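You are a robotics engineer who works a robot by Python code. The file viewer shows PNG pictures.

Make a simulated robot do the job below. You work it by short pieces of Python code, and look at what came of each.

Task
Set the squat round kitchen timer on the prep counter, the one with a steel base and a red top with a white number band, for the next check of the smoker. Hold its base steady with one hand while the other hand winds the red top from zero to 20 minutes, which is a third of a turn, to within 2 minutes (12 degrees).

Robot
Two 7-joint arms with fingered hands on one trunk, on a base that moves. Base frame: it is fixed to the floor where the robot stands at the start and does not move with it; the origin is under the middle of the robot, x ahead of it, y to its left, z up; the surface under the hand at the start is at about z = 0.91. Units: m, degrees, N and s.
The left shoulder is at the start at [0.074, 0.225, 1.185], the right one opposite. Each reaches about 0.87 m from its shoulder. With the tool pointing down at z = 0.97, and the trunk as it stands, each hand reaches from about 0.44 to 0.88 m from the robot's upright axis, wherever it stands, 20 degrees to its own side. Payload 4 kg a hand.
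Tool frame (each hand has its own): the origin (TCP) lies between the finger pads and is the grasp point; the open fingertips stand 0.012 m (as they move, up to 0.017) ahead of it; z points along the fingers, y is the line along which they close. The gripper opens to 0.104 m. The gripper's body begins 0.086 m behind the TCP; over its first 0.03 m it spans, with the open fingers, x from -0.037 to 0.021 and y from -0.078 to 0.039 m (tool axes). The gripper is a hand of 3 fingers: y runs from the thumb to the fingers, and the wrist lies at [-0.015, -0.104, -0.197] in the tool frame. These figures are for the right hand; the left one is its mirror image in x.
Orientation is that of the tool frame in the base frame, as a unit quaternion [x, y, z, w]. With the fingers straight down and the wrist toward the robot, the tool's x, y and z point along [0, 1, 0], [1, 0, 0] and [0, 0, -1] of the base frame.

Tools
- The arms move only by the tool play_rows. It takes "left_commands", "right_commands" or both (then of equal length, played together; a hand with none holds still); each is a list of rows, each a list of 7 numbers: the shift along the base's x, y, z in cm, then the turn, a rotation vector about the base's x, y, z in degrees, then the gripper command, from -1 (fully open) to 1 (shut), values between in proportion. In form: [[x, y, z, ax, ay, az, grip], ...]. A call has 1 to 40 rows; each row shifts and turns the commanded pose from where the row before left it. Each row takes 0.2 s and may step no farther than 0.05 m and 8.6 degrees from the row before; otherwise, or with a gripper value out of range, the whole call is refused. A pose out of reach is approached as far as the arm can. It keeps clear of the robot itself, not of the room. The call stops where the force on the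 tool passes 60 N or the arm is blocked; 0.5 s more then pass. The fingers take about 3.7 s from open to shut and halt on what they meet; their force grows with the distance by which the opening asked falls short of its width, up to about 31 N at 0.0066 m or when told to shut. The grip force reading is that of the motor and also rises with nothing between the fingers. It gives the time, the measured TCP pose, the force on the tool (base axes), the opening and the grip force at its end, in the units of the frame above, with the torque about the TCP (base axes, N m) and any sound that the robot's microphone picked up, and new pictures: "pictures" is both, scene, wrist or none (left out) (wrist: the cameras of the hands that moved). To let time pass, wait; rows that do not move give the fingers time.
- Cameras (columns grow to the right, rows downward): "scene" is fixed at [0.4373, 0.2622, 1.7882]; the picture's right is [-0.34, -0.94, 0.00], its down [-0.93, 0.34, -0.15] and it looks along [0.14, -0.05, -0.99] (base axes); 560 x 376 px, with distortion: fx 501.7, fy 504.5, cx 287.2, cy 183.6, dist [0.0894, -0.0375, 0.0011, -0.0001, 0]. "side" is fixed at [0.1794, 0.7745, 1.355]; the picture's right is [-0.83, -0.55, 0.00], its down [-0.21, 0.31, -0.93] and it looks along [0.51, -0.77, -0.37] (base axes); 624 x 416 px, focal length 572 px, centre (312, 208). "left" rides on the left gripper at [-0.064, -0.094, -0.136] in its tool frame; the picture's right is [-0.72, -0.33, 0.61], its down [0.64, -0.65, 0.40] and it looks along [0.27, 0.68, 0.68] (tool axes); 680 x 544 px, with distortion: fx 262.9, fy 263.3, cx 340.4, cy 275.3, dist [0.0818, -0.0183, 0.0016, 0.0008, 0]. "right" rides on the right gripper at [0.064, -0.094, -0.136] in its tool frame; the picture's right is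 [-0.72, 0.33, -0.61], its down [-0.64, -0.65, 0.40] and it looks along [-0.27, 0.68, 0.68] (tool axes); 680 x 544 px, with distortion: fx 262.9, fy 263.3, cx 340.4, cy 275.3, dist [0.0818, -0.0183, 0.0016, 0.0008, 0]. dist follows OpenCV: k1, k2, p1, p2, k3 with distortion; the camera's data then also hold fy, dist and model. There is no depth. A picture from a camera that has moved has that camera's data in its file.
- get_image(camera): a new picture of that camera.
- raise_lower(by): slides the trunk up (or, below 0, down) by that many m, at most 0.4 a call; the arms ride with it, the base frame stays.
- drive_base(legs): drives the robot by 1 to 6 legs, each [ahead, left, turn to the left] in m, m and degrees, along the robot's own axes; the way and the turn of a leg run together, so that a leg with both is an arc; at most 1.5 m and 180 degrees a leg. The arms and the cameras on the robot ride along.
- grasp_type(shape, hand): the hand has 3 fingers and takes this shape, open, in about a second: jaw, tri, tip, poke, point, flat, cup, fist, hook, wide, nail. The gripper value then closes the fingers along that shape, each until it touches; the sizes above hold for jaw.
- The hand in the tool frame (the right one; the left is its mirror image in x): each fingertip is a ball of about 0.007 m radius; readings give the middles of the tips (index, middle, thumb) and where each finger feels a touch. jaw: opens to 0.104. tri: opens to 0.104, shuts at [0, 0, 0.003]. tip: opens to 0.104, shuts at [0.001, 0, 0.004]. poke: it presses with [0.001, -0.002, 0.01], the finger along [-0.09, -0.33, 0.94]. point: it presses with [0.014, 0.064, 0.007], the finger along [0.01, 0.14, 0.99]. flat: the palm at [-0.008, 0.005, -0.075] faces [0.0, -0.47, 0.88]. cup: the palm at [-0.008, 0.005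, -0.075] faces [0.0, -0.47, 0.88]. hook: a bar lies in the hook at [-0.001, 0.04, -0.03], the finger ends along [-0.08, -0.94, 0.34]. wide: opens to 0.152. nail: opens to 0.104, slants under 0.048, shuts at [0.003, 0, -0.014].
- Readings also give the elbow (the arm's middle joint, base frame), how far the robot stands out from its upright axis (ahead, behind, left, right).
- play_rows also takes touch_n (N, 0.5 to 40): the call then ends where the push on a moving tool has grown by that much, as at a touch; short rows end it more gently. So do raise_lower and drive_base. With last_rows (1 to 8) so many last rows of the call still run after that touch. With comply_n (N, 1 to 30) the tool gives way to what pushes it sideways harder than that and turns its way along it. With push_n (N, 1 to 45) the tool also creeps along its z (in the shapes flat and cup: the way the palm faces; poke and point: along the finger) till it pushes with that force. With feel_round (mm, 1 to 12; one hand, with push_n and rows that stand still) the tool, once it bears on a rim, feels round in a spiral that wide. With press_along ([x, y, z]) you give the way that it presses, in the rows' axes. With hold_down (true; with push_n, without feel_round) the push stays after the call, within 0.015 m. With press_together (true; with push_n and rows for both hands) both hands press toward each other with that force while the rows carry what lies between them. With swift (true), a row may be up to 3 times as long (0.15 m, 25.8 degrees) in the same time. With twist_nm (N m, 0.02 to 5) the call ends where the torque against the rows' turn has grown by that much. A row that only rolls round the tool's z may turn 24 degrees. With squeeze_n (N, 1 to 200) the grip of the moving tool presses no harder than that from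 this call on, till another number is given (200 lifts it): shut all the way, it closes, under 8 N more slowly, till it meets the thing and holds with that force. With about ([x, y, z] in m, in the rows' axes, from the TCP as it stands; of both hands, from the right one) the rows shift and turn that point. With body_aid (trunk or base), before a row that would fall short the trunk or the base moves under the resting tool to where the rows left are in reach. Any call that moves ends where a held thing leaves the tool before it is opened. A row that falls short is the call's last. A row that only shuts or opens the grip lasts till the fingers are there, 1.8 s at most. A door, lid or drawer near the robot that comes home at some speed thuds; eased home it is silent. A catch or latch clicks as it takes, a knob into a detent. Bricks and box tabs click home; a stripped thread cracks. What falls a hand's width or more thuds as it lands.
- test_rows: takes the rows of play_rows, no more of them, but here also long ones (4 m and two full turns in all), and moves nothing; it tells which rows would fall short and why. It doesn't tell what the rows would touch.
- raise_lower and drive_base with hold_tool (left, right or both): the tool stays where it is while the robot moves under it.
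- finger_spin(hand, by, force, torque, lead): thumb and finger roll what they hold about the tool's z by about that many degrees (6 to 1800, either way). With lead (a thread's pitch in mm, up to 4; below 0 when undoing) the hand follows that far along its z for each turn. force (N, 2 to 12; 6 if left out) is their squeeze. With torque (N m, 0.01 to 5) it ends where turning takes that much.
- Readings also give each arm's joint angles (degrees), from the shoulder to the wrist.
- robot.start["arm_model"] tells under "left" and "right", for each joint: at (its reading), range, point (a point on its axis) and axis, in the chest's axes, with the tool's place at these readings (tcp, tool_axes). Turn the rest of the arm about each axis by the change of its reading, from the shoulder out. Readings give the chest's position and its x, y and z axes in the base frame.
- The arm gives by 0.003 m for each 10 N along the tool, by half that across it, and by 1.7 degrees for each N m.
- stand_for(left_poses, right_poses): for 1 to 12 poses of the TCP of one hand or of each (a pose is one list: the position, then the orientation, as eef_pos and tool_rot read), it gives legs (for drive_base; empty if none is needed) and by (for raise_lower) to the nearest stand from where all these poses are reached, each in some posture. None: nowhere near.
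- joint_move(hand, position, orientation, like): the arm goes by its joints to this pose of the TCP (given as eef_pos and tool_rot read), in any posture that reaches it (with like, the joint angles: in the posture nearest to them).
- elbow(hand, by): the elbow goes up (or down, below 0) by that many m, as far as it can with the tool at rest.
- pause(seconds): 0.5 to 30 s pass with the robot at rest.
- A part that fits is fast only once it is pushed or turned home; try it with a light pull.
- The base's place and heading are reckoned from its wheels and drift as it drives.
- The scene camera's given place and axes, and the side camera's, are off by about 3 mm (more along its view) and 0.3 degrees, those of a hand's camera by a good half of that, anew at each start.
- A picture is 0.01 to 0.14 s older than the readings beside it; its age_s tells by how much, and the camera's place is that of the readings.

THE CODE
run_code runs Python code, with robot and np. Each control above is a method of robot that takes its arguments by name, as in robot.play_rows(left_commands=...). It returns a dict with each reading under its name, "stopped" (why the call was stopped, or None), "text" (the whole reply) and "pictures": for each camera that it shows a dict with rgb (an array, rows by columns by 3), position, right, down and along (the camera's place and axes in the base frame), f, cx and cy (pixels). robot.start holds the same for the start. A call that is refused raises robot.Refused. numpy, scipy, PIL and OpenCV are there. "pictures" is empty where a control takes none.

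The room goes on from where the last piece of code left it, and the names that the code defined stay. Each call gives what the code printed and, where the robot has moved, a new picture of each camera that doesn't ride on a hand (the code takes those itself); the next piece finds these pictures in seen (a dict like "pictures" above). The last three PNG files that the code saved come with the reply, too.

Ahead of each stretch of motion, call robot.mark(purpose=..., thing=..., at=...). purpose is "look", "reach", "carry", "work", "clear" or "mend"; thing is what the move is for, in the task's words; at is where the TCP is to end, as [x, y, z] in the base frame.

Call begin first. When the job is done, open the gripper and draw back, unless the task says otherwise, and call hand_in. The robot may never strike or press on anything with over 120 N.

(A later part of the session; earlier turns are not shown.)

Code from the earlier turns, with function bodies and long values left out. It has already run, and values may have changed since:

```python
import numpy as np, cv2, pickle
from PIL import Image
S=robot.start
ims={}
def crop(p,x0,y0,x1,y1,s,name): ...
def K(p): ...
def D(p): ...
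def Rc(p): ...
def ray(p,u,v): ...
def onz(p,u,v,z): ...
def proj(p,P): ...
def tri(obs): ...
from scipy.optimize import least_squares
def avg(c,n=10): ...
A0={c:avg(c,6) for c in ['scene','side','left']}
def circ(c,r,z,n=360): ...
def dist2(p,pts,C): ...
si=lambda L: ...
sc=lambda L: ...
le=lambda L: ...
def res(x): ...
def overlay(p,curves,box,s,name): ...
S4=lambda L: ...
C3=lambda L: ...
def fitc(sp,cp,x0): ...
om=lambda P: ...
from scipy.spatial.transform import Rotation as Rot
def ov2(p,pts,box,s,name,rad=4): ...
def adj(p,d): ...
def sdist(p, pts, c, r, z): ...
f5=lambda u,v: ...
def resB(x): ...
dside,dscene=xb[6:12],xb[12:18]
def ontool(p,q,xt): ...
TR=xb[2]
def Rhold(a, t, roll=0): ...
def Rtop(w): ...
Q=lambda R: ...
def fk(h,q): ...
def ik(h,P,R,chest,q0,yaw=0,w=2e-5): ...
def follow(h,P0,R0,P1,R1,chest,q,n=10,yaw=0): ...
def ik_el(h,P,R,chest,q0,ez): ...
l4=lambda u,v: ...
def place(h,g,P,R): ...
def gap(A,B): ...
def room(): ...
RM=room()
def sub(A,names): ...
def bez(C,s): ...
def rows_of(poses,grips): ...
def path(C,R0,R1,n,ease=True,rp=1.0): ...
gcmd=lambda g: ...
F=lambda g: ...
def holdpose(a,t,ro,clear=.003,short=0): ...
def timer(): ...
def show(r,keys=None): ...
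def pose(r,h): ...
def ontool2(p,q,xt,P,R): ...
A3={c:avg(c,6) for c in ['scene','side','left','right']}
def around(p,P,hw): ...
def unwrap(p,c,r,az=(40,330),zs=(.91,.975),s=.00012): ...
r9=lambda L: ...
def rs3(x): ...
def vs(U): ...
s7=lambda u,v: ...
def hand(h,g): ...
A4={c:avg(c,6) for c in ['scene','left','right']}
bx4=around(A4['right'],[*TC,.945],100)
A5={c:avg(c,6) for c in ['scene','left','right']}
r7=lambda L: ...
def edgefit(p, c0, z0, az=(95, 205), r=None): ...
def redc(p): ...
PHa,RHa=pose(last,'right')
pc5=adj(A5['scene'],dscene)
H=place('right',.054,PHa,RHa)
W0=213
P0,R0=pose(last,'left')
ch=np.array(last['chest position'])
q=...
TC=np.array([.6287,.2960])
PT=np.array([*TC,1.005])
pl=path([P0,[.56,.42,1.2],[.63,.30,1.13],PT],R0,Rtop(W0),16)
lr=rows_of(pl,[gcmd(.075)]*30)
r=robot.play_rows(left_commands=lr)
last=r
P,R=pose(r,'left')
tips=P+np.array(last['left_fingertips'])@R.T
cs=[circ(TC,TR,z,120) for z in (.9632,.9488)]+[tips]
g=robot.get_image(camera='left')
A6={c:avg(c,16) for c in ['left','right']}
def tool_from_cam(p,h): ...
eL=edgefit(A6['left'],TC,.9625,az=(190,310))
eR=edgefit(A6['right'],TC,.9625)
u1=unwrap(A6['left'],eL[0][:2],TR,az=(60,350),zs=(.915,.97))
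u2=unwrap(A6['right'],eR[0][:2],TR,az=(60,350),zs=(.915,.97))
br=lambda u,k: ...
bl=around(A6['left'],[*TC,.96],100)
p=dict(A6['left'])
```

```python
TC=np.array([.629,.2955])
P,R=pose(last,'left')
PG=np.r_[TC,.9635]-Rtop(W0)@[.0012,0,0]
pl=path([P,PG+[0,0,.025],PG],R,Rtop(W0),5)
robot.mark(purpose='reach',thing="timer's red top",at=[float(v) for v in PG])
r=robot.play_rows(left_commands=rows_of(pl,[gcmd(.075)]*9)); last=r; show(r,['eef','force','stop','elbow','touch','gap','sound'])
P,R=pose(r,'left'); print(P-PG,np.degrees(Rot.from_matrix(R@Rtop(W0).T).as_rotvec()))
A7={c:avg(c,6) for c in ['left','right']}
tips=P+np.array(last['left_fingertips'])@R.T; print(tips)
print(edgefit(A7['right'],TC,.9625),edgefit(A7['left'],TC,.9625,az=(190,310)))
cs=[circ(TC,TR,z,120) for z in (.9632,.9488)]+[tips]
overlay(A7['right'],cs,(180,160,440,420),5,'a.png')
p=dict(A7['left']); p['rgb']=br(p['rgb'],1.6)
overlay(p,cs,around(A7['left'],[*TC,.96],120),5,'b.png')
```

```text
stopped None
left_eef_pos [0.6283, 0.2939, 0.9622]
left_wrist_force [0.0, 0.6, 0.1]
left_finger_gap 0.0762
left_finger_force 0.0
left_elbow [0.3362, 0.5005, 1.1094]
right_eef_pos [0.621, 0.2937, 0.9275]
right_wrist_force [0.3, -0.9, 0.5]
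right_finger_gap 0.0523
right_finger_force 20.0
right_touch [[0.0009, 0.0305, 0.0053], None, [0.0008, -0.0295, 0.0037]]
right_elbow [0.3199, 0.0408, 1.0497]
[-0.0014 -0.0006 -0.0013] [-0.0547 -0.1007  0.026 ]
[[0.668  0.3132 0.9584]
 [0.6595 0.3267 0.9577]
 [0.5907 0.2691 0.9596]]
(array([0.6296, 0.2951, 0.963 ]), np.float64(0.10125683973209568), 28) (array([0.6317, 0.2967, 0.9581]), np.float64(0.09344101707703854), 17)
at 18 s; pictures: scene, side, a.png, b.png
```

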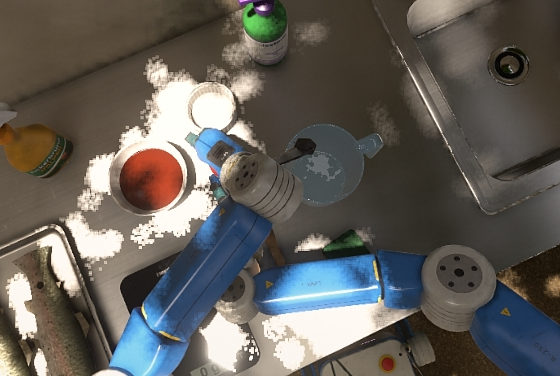

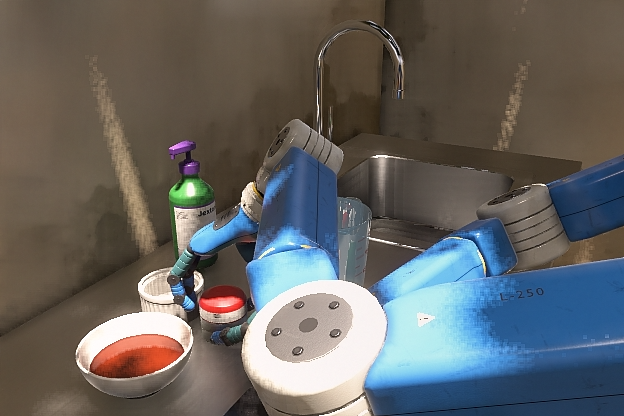

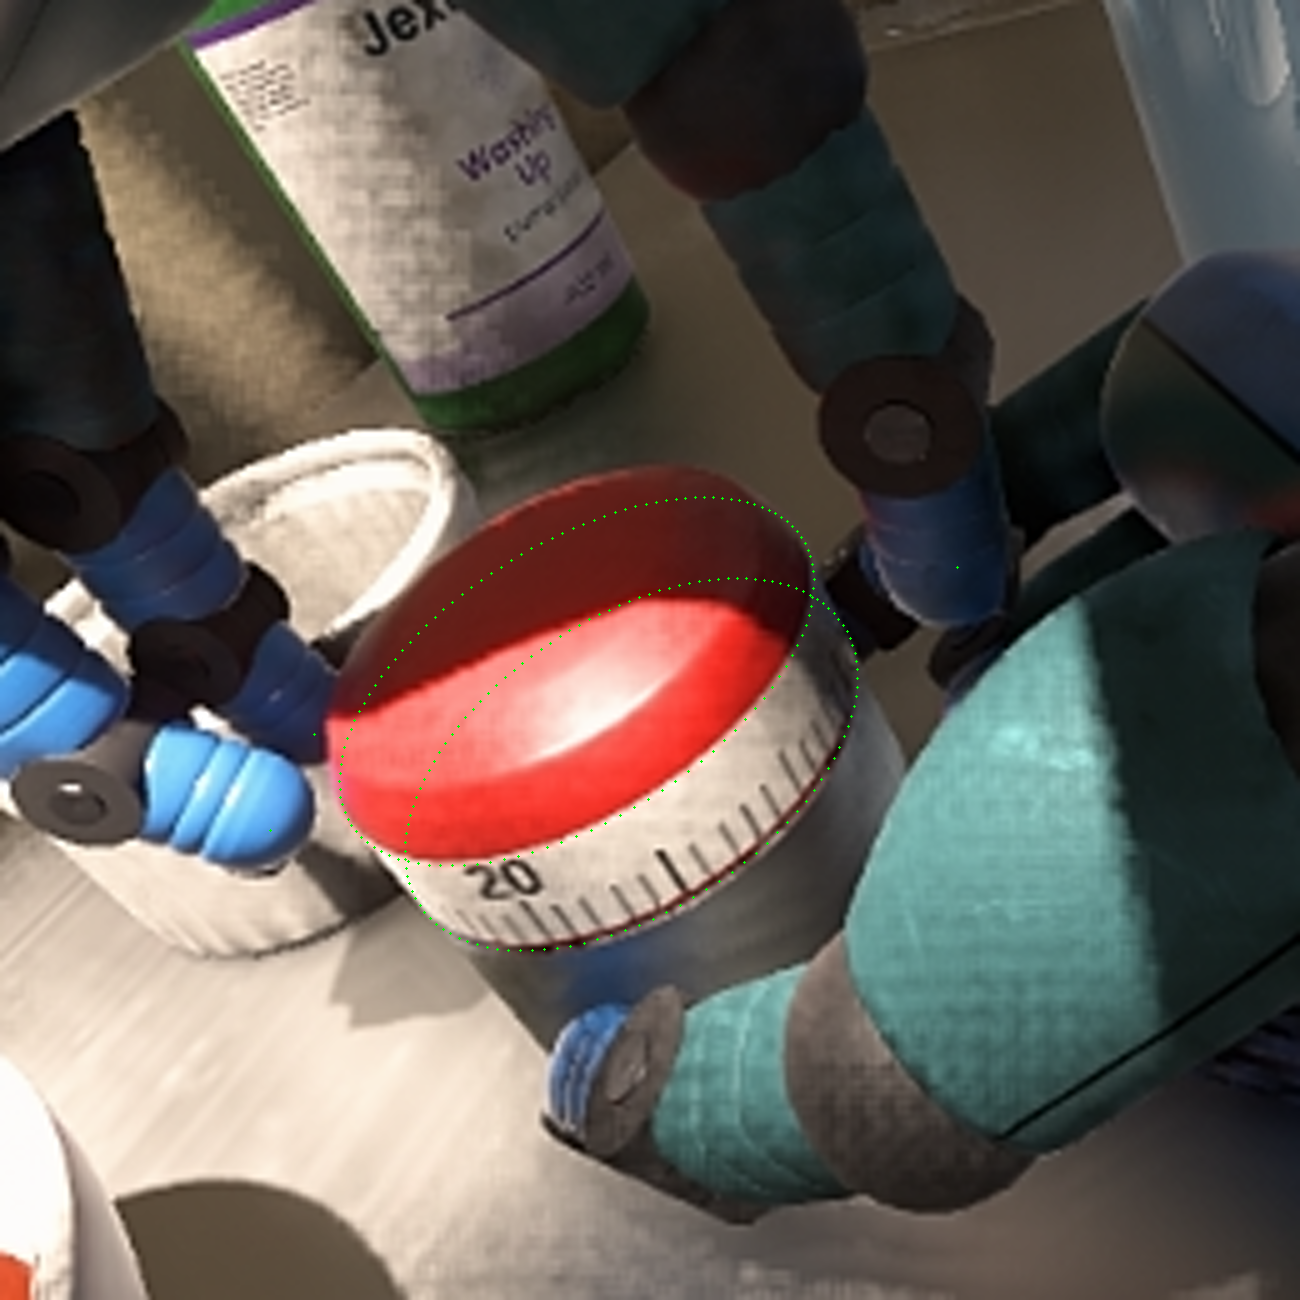

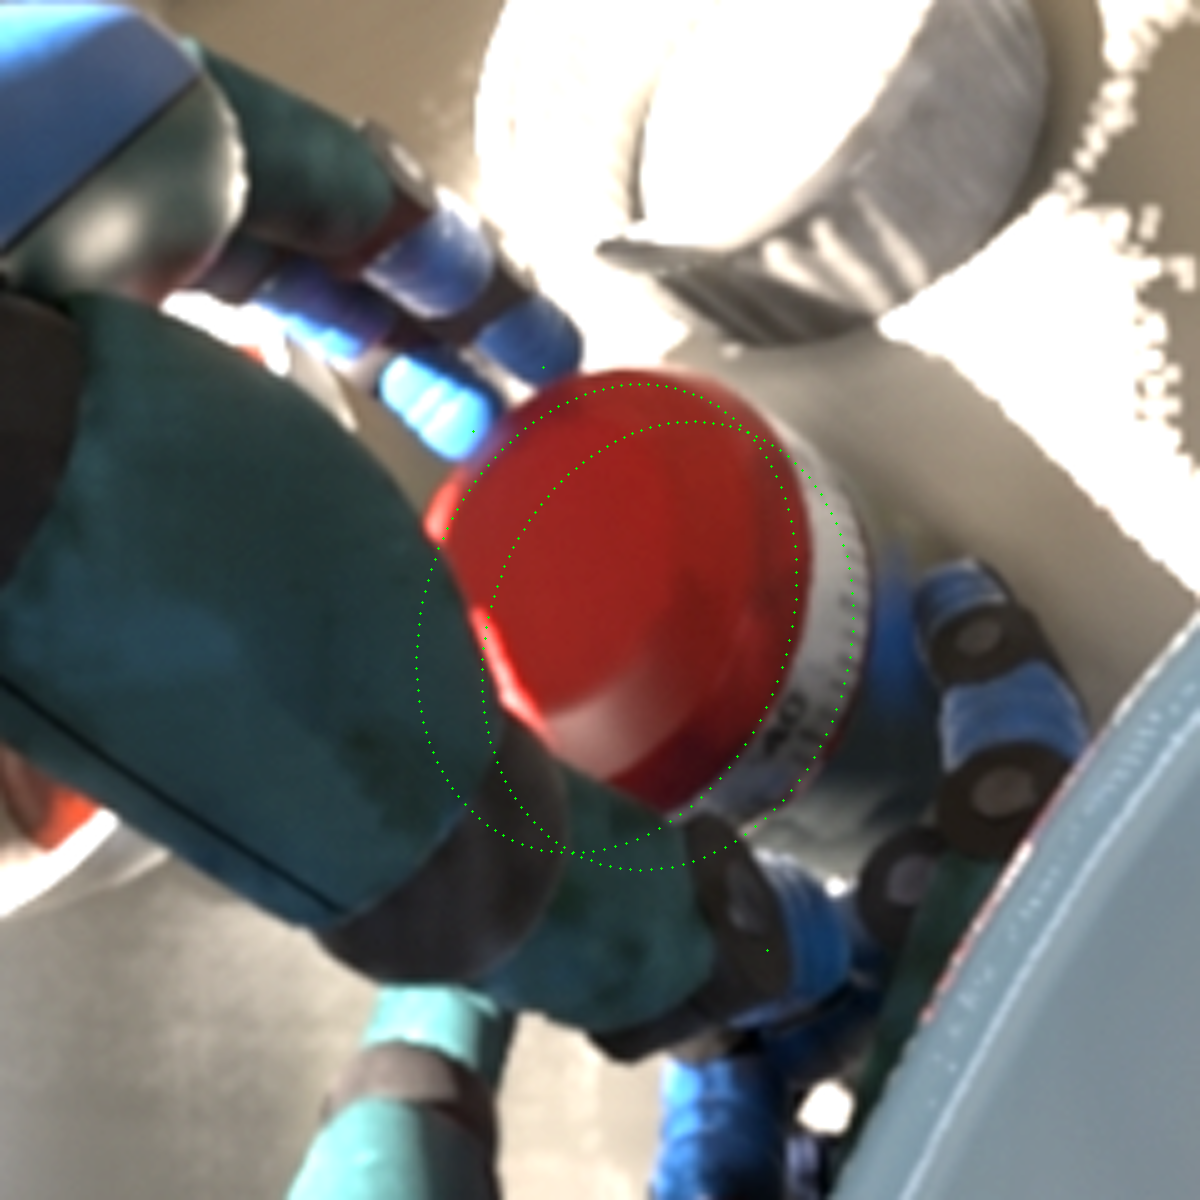

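```python
robot.mark(purpose='reach',thing="timer's red top",at=[float(v) for v in PG])
r=robot.play_rows(left_commands=[[.085,.02,.05,0,0,0,1]]*2+[[0,0,0,0,0,0,1]]*2,squeeze_n=18); last=r; show(r,['eef','force','stop','elbow','touch','gap','sound','moment','fingertips','rot'])
P,R=pose(r,'left'); print(P-PG,np.degrees(Rot.from_matrix(R@Rtop(W0).T).as_rotvec()))
A8={c:avg(c,6) for c in ['left','right','side']}
tips=P+np.array(last['left_fingertips'])@R.T; print(tips)
eR=edgefit(A8['right'],TC,.9625); print(eR,edgefit(A8['left'],TC,.9625,az=(190,310)))
cs=[circ(TC,TR,z,120) for z in (.9632,.9488)]+[tips]
overlay(A8['right'],cs,(180,160,440,420),5,'a.png')
Image.fromarray(unwrap(A8['right'],eR[0][:2],TR,az=(60,240),zs=(.915,.97),s=.00008)).save('b.png')
```

```text
stopped None
left_eef_pos [0.6304, 0.2948, 0.9622]
left_tool_rot [0.478, 0.878, -0.001, 0.002]
left_wrist_force [-0.2, -0.7, 0.0]
left_mean force [0.73, 0.78, 0.4]
left_moment [0.01, -0.02, -0.03]
left_finger_gap 0.0597
left_finger_force 7.1
left_fingertips [[-0.0061, 0.0369, 0.0043], [0.0117, 0.0375, 0.004], [0.0003, -0.037, 0.0027]]
left_touch [[-0.0049, 0.0319, 0.0042], [0.0097, 0.0309, 0.0045], [0.0012, -0.0299, 0.0039]]
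left_elbow [0.3362, 0.5006, 1.1083]
right_eef_pos [0.6209, 0.2936, 0.9275]
right_tool_rot [0.845, 0.11, 0.519, -0.072]
right_wrist_force [0.0, 0.8, 0.7]
right_mean force [-0.42, 0.04, 0.79]
right_moment [0.05, -0.01, -0.01]
right_finger_gap 0.0523
right_finger_force 20.4
right_fingertips [[0.001, 0.0334, 0.0035], [-0.0088, -0.0032, -0.0575], [0.0011, -0.0334, 0.0035]]
right_touch [[0.001, 0.0304, 0.0051], None, [0.001, -0.0301, 0.0037]]
right_elbow [0.3199, 0.0408, 1.0497]
[ 0.0007  0.0003 -0.0013] [-0.2101 -0.1468 -0.1294]
[[0.6647 0.3097 0.9579]
 [0.6556 0.325  0.9582]
 [0.5992 0.275  0.9595]]
(array([0.6294, 0.295 , 0.963 ]), np.float64(0.13581913100755152), 28) (array([0.6284, 0.2928, 0.9635]), np.float64(0.08153087502322783), 9)
at 19 s; pictures: scene, side, a.png, b.png
```

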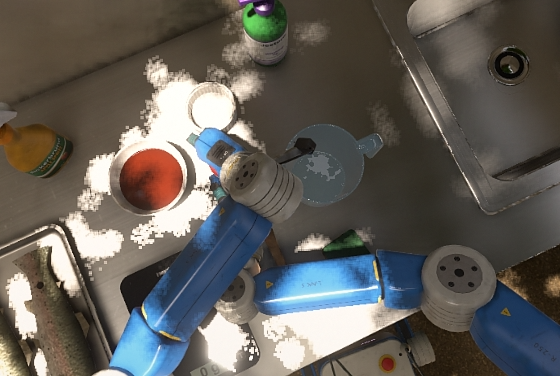

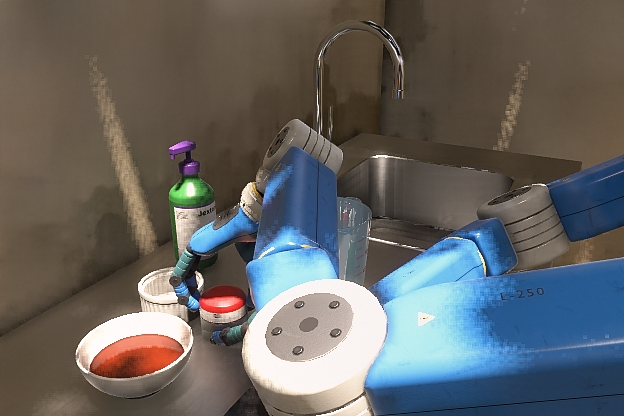

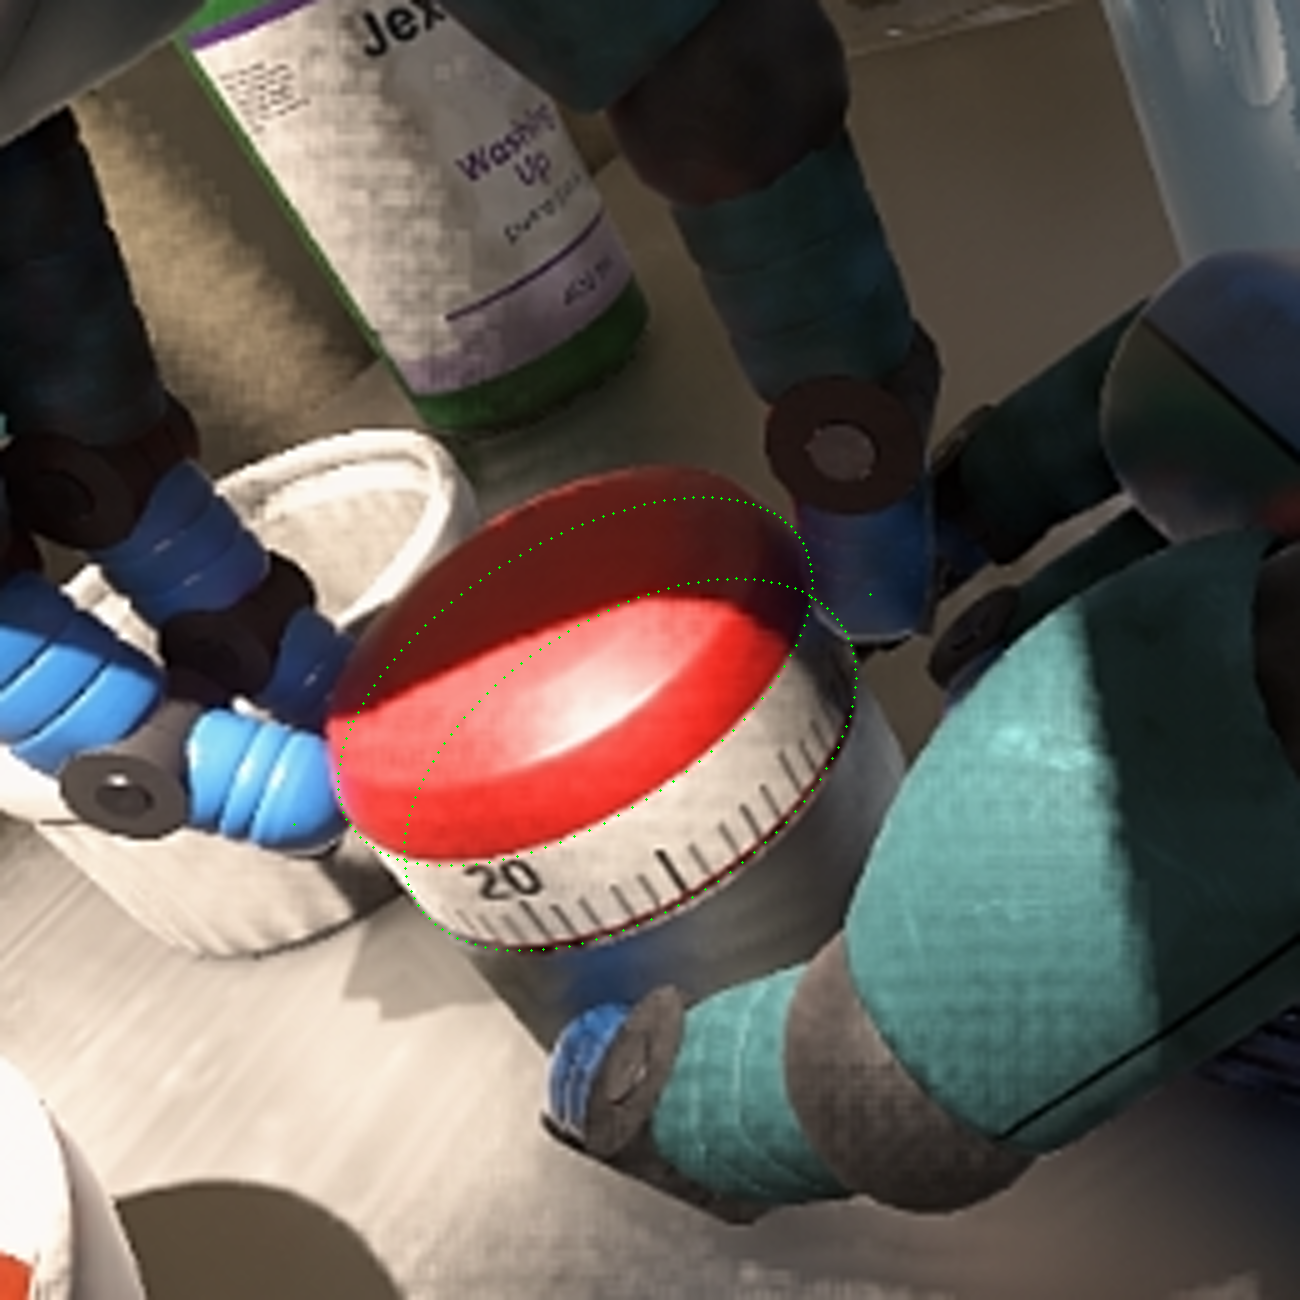

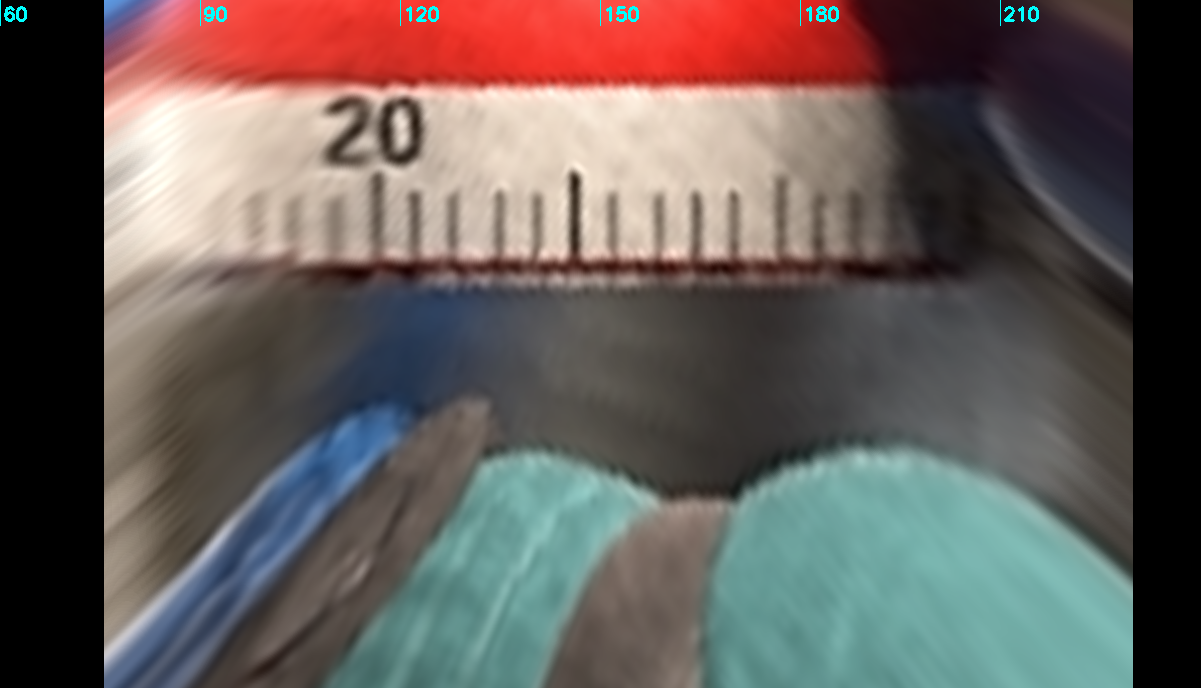

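```python
P,R=pose(last,'left'); Rstart=R.copy()
ab=R@[.002,0,0]; ab[2]=0
n=20; u=np.linspace(0,1,n+1); s=.45*u+.55*(3*u**2-2*u**3); da=np.diff(s)*-121.5
lr=[[0,0,0,0,0,float(d),1] for d in da]; print(da.round(1))
robot.mark(purpose='work',thing="wind the timer's red top to 20 minutes",at=[float(v) for v in P+ab-Rot.from_euler('z',-121.5,degrees=True).apply(ab)])
r=robot.play_rows(left_commands=lr,about=[float(v) for v in ab],twist_nm=0.7); last=r; print(r['text'])
P,R=pose(r,'left'); print(np.degrees(Rot.from_matrix(R@Rstart.T).as_rotvec()))
A9={c:avg(c,8) for c in ['left','right','side']}
eR9=edgefit(A9['right'],TC,.9625); print(eR9)
crop(A9['right'],180,160,440,420,5,'a.png')
Image.fromarray(vs([unwrap(A8['right'],eR[0][:2],TR,az=(60,240),zs=(.925,.97),s=.00008),unwrap(A9['right'],eR[0][:2],TR,az=(60,240),zs=(.925,.97),s=.00008)])).save('b.png')
crop(A9['left'],*around(A9['left'],[*TC,.96],120),5,'c.png')
```

```text
[-3.2 -4.1 -4.9 -5.6 -6.2 -6.7 -7.1 -7.4 -7.6 -7.7 -7.7 -7.6 -7.4 -7.1 -6.7 -6.2 -5.6 -4.9 -4.1 -3.2]
clock: 23.3
left_eef_pos: [0.6296, 0.2962, 0.9629]
left_tool_rot: [1.0, 0.017, -0.003, 0.004]
left_wrist_force: [-0.1, -1.7, 0.7]
left_moment: [0.05, 0.0, 0.06]
left_finger_gap: 0.0542
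left_finger_force: 18.3
left_shape: jaw
left_fingertips: [[-0.0055, 0.0336, 0.0044], [0.011, 0.0352, 0.0039], [0.0005, -0.0352, 0.0026]]
left_touch: [[-0.0051, 0.0303, 0.0036], [0.0116, 0.0303, 0.0036], [0.0017, -0.0309, 0.0031]]
left_joint angles: [64.2, 41.4, -43.5, 61.3, 100.6, -81.8, -62.9]
left_elbow: [0.3369, 0.5095, 1.1232]
right_eef_pos: [0.6211, 0.2938, 0.9277]
right_tool_rot: [0.844, 0.111, 0.519, -0.07]
right_wrist_force: [1.5, 1.5, 1.8]
right_moment: [-0.02, 0.0, -0.02]
right_finger_gap: 0.0515
right_finger_force: 19.9
right_shape: tip
right_fingertips: [[0.0002, 0.0342, 0.0044], [-0.0091, -0.0015, -0.0588], [0.0011, -0.0334, 0.0035]]
right_touch: [[0.0011, 0.0317, 0.0056], -, [0.0011, -0.0306, 0.004]]
right_joint angles: [65.6, -6.2, -71.6, 61.4, -7.7, -100.1, 172.6]
right_elbow: [0.3199, 0.0408, 1.0497]
left joints allow a turn about the tool's z of: [30.0, -210.0]
trunk travel left (down, up): [-0.599, 0.341]
robot x, y, heading: [-0.0289, 0.1447, 0.2]
stands out: [0.722, 0.329, 0.441, 0.304]
chest position: [-0.0251, 0.1491, 1.1836]
chest axes: [[1.0, 0.0021, -0.0031], [-0.0021, 1.0, -0.0015], [0.0031, 0.0015, 1.0]]
[  -0.3516   -0.4231 -120.921 ]
(array([0.6286, 0.2974, 0.9627]), np.float64(0.08256130132681522), 26)
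at 23 s; pictures: scene, side, a.png, b.png, c.png
```

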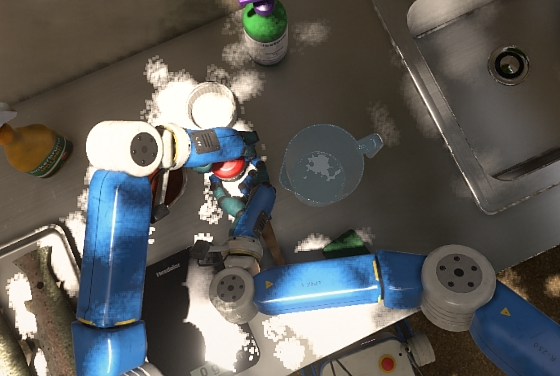

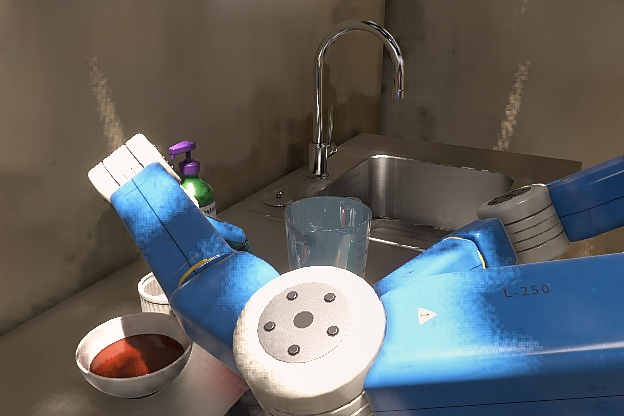

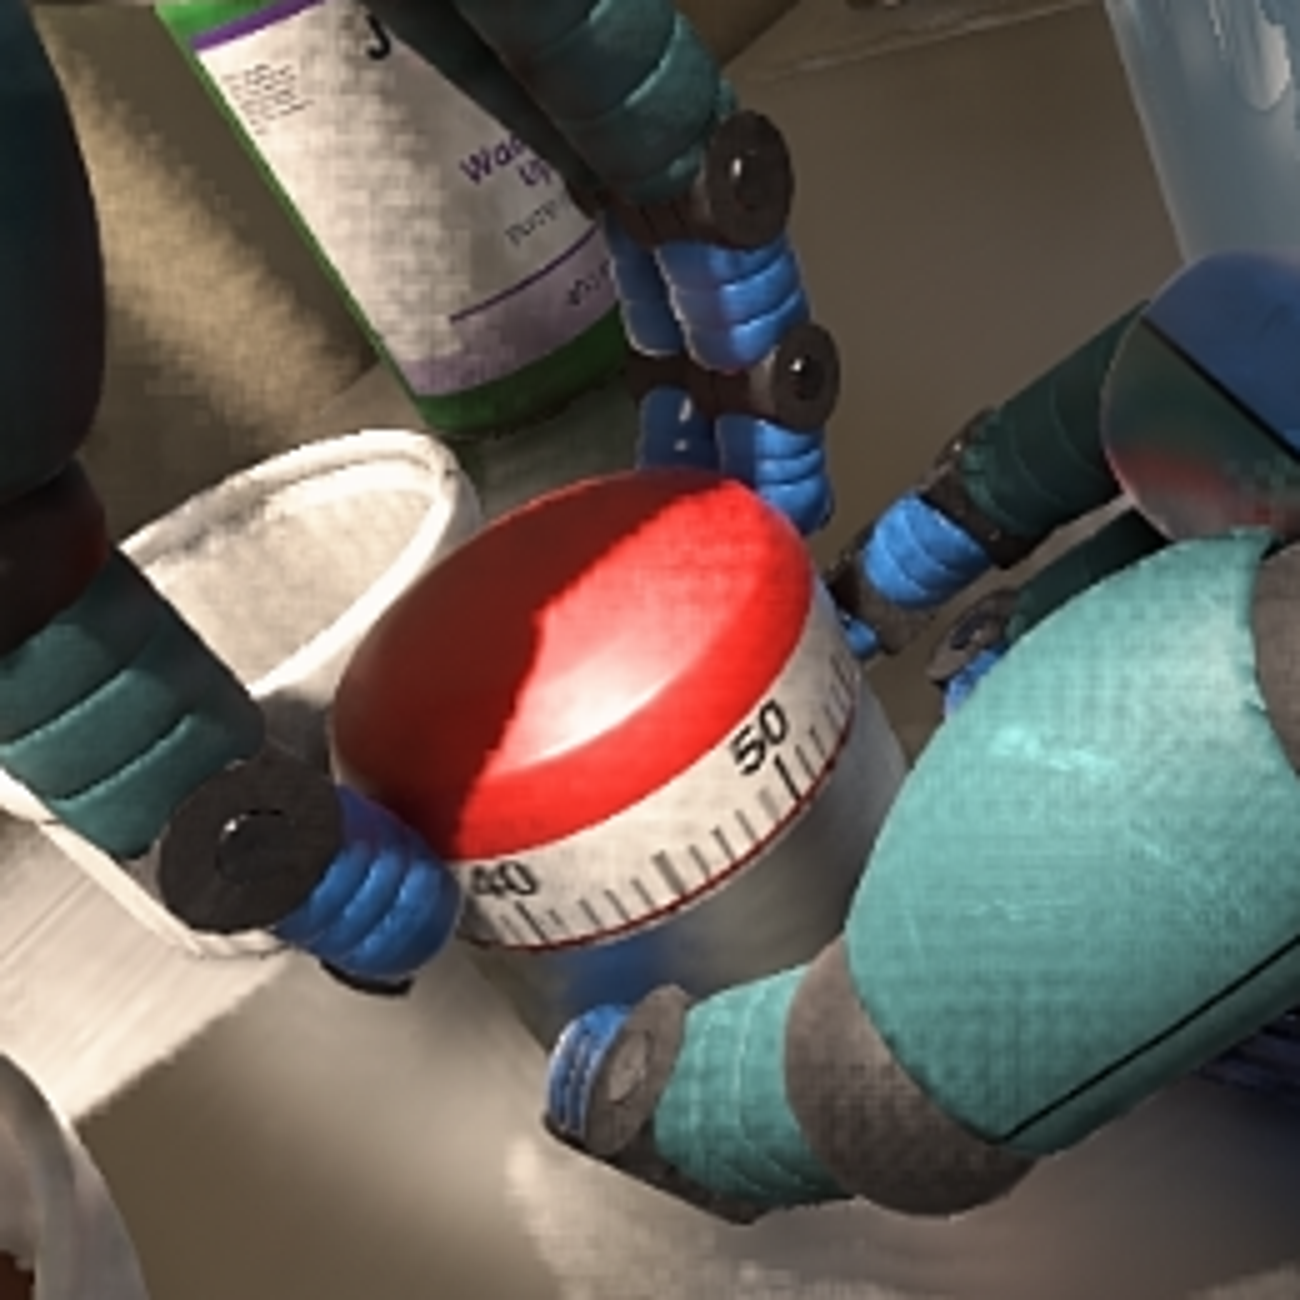

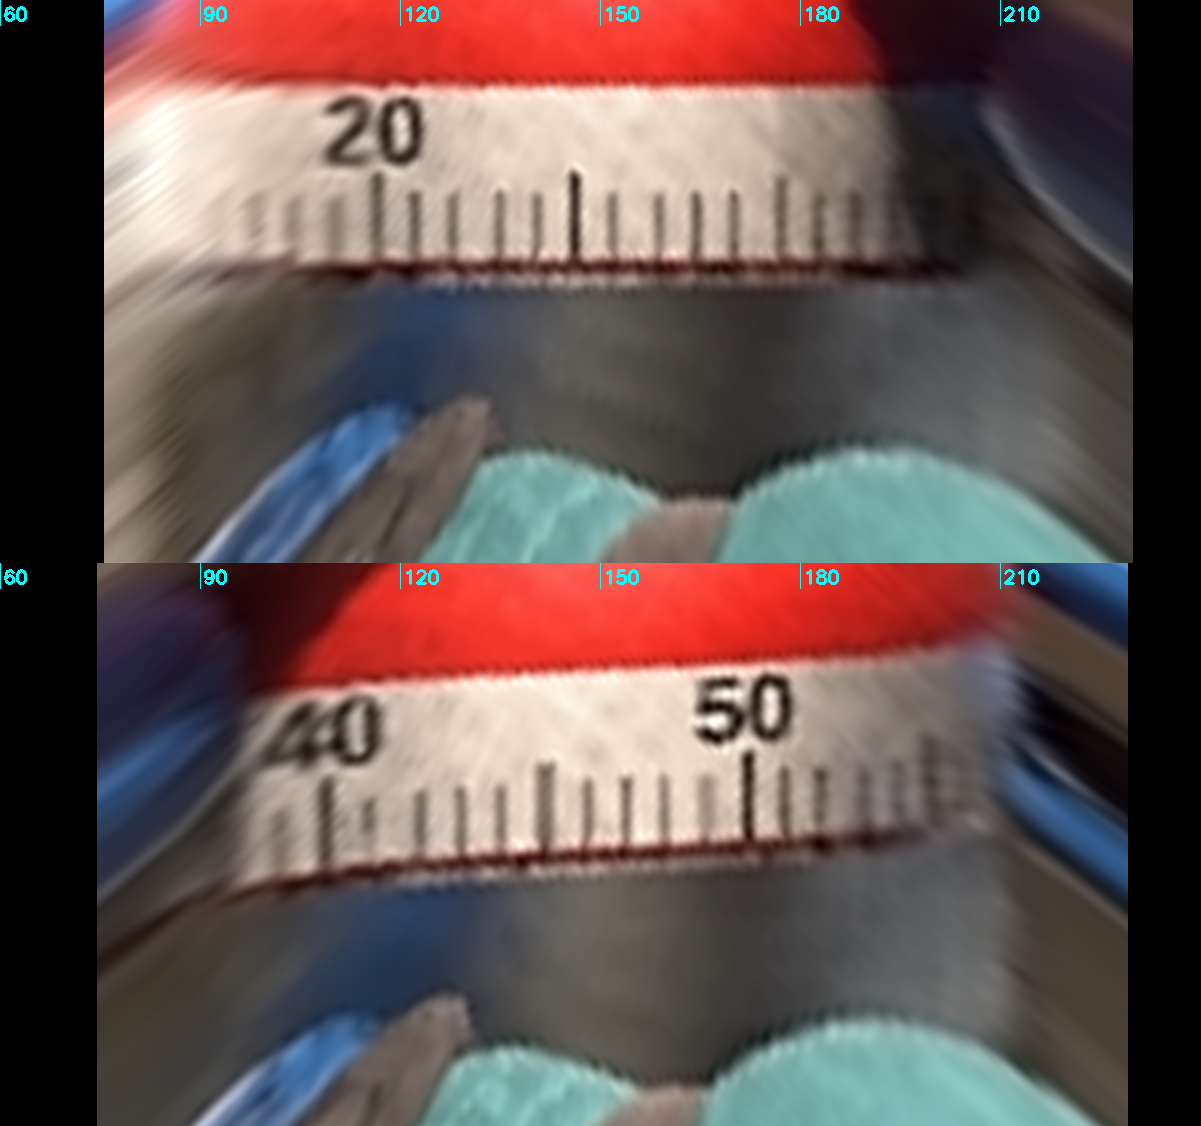

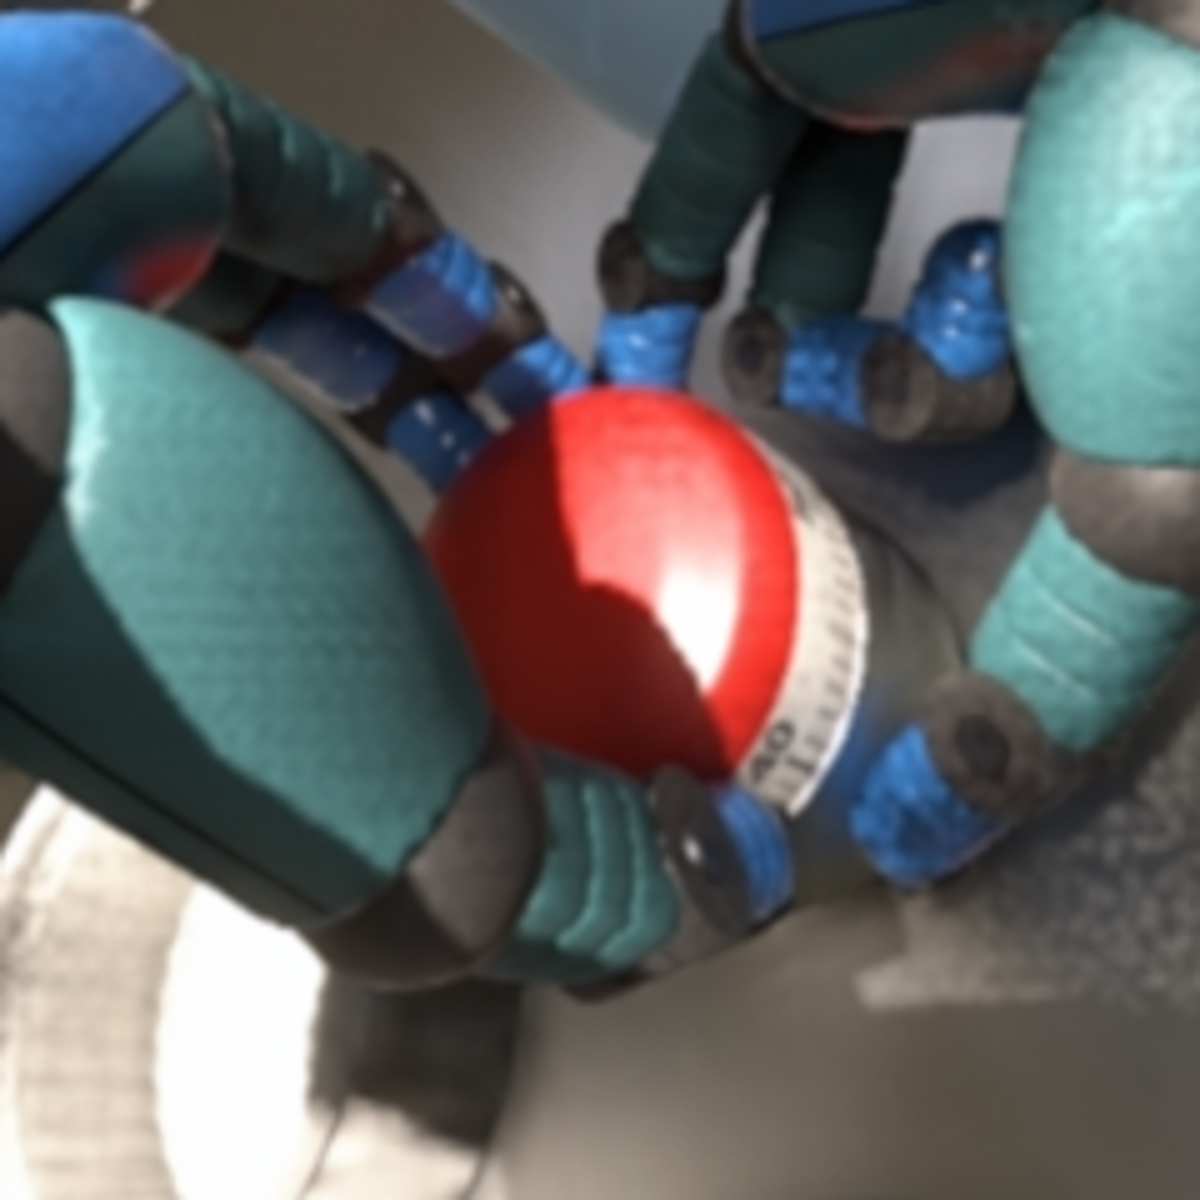

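```python
def avgf(c,n):
    a=[]
    for i in range(n): p=robot.get_image(camera=c)['pictures'][c]; a.append(p['rgb'].astype(np.float32))
    p=dict(p); p['rgb']=np.mean(a,0); return p
B9=avgf('right',30)
def same(p): q=dict(A8['right']); q['rgb']=p['rgb'].astype(np.float32); return q
pre=dict(A8['right']); pre['rgb']=(A6['right']['rgb']*16.+A7['right']['rgb']*6.+A8['right']['rgb']*6.)/28
Ua=unwrap(same(pre),eR[0][:2],TR,az=(80,220),zs=(.925,.966),s=.00006); Ub=unwrap(same(B9),eR[0][:2],TR,az=(80,220),zs=(.925,.966),s=.00006); Uc=unwrap(same(A5['right']),eR[0][:2],TR,az=(80,220),zs=(.925,.966),s=.00006)
Image.fromarray(br(vs([Ua,Ub]),1)).save('a.png')
def hp(U):
    g=U.mean(2)[320:]; return np.clip(128+1500*(cv2.GaussianBlur(g,(0,0),4)-cv2.GaussianBlur(g,(0,0),25))/cv2.GaussianBlur(g,(0,0),25),0,255).astype(np.uint8)
Image.fromarray(vs([hp(Uc),hp(Ua),hp(Ub)])).save('b.png')
from scipy.signal import find_peaks
for U in (Ua,Ub):
    g=U.mean(2)[215:265].mean(0); g=cv2.GaussianBlur(g[None],(0,0),20)[0]-g; pk,_=find_peaks(g,height=8,distance=30); print((80+np.degrees(pk*.00006/TR)).round(1))
```

```text
[ 98.2 103.8 110.1 116.4 122.2 127.8 134.8 140.5 146.1 151.7 158.8 164.3 169.9 176.9 182.5 188.2 193.8 199.2 206.1]
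[ 97.3 103.8 109.7 115.2 120.8 127.8 133.5 139.1 145.4 151.7 157.3 163.  169.4 175.7 181.3 186.8 193.9 199.5 205.2]
at 23 s; pictures: a.png, b.png
```

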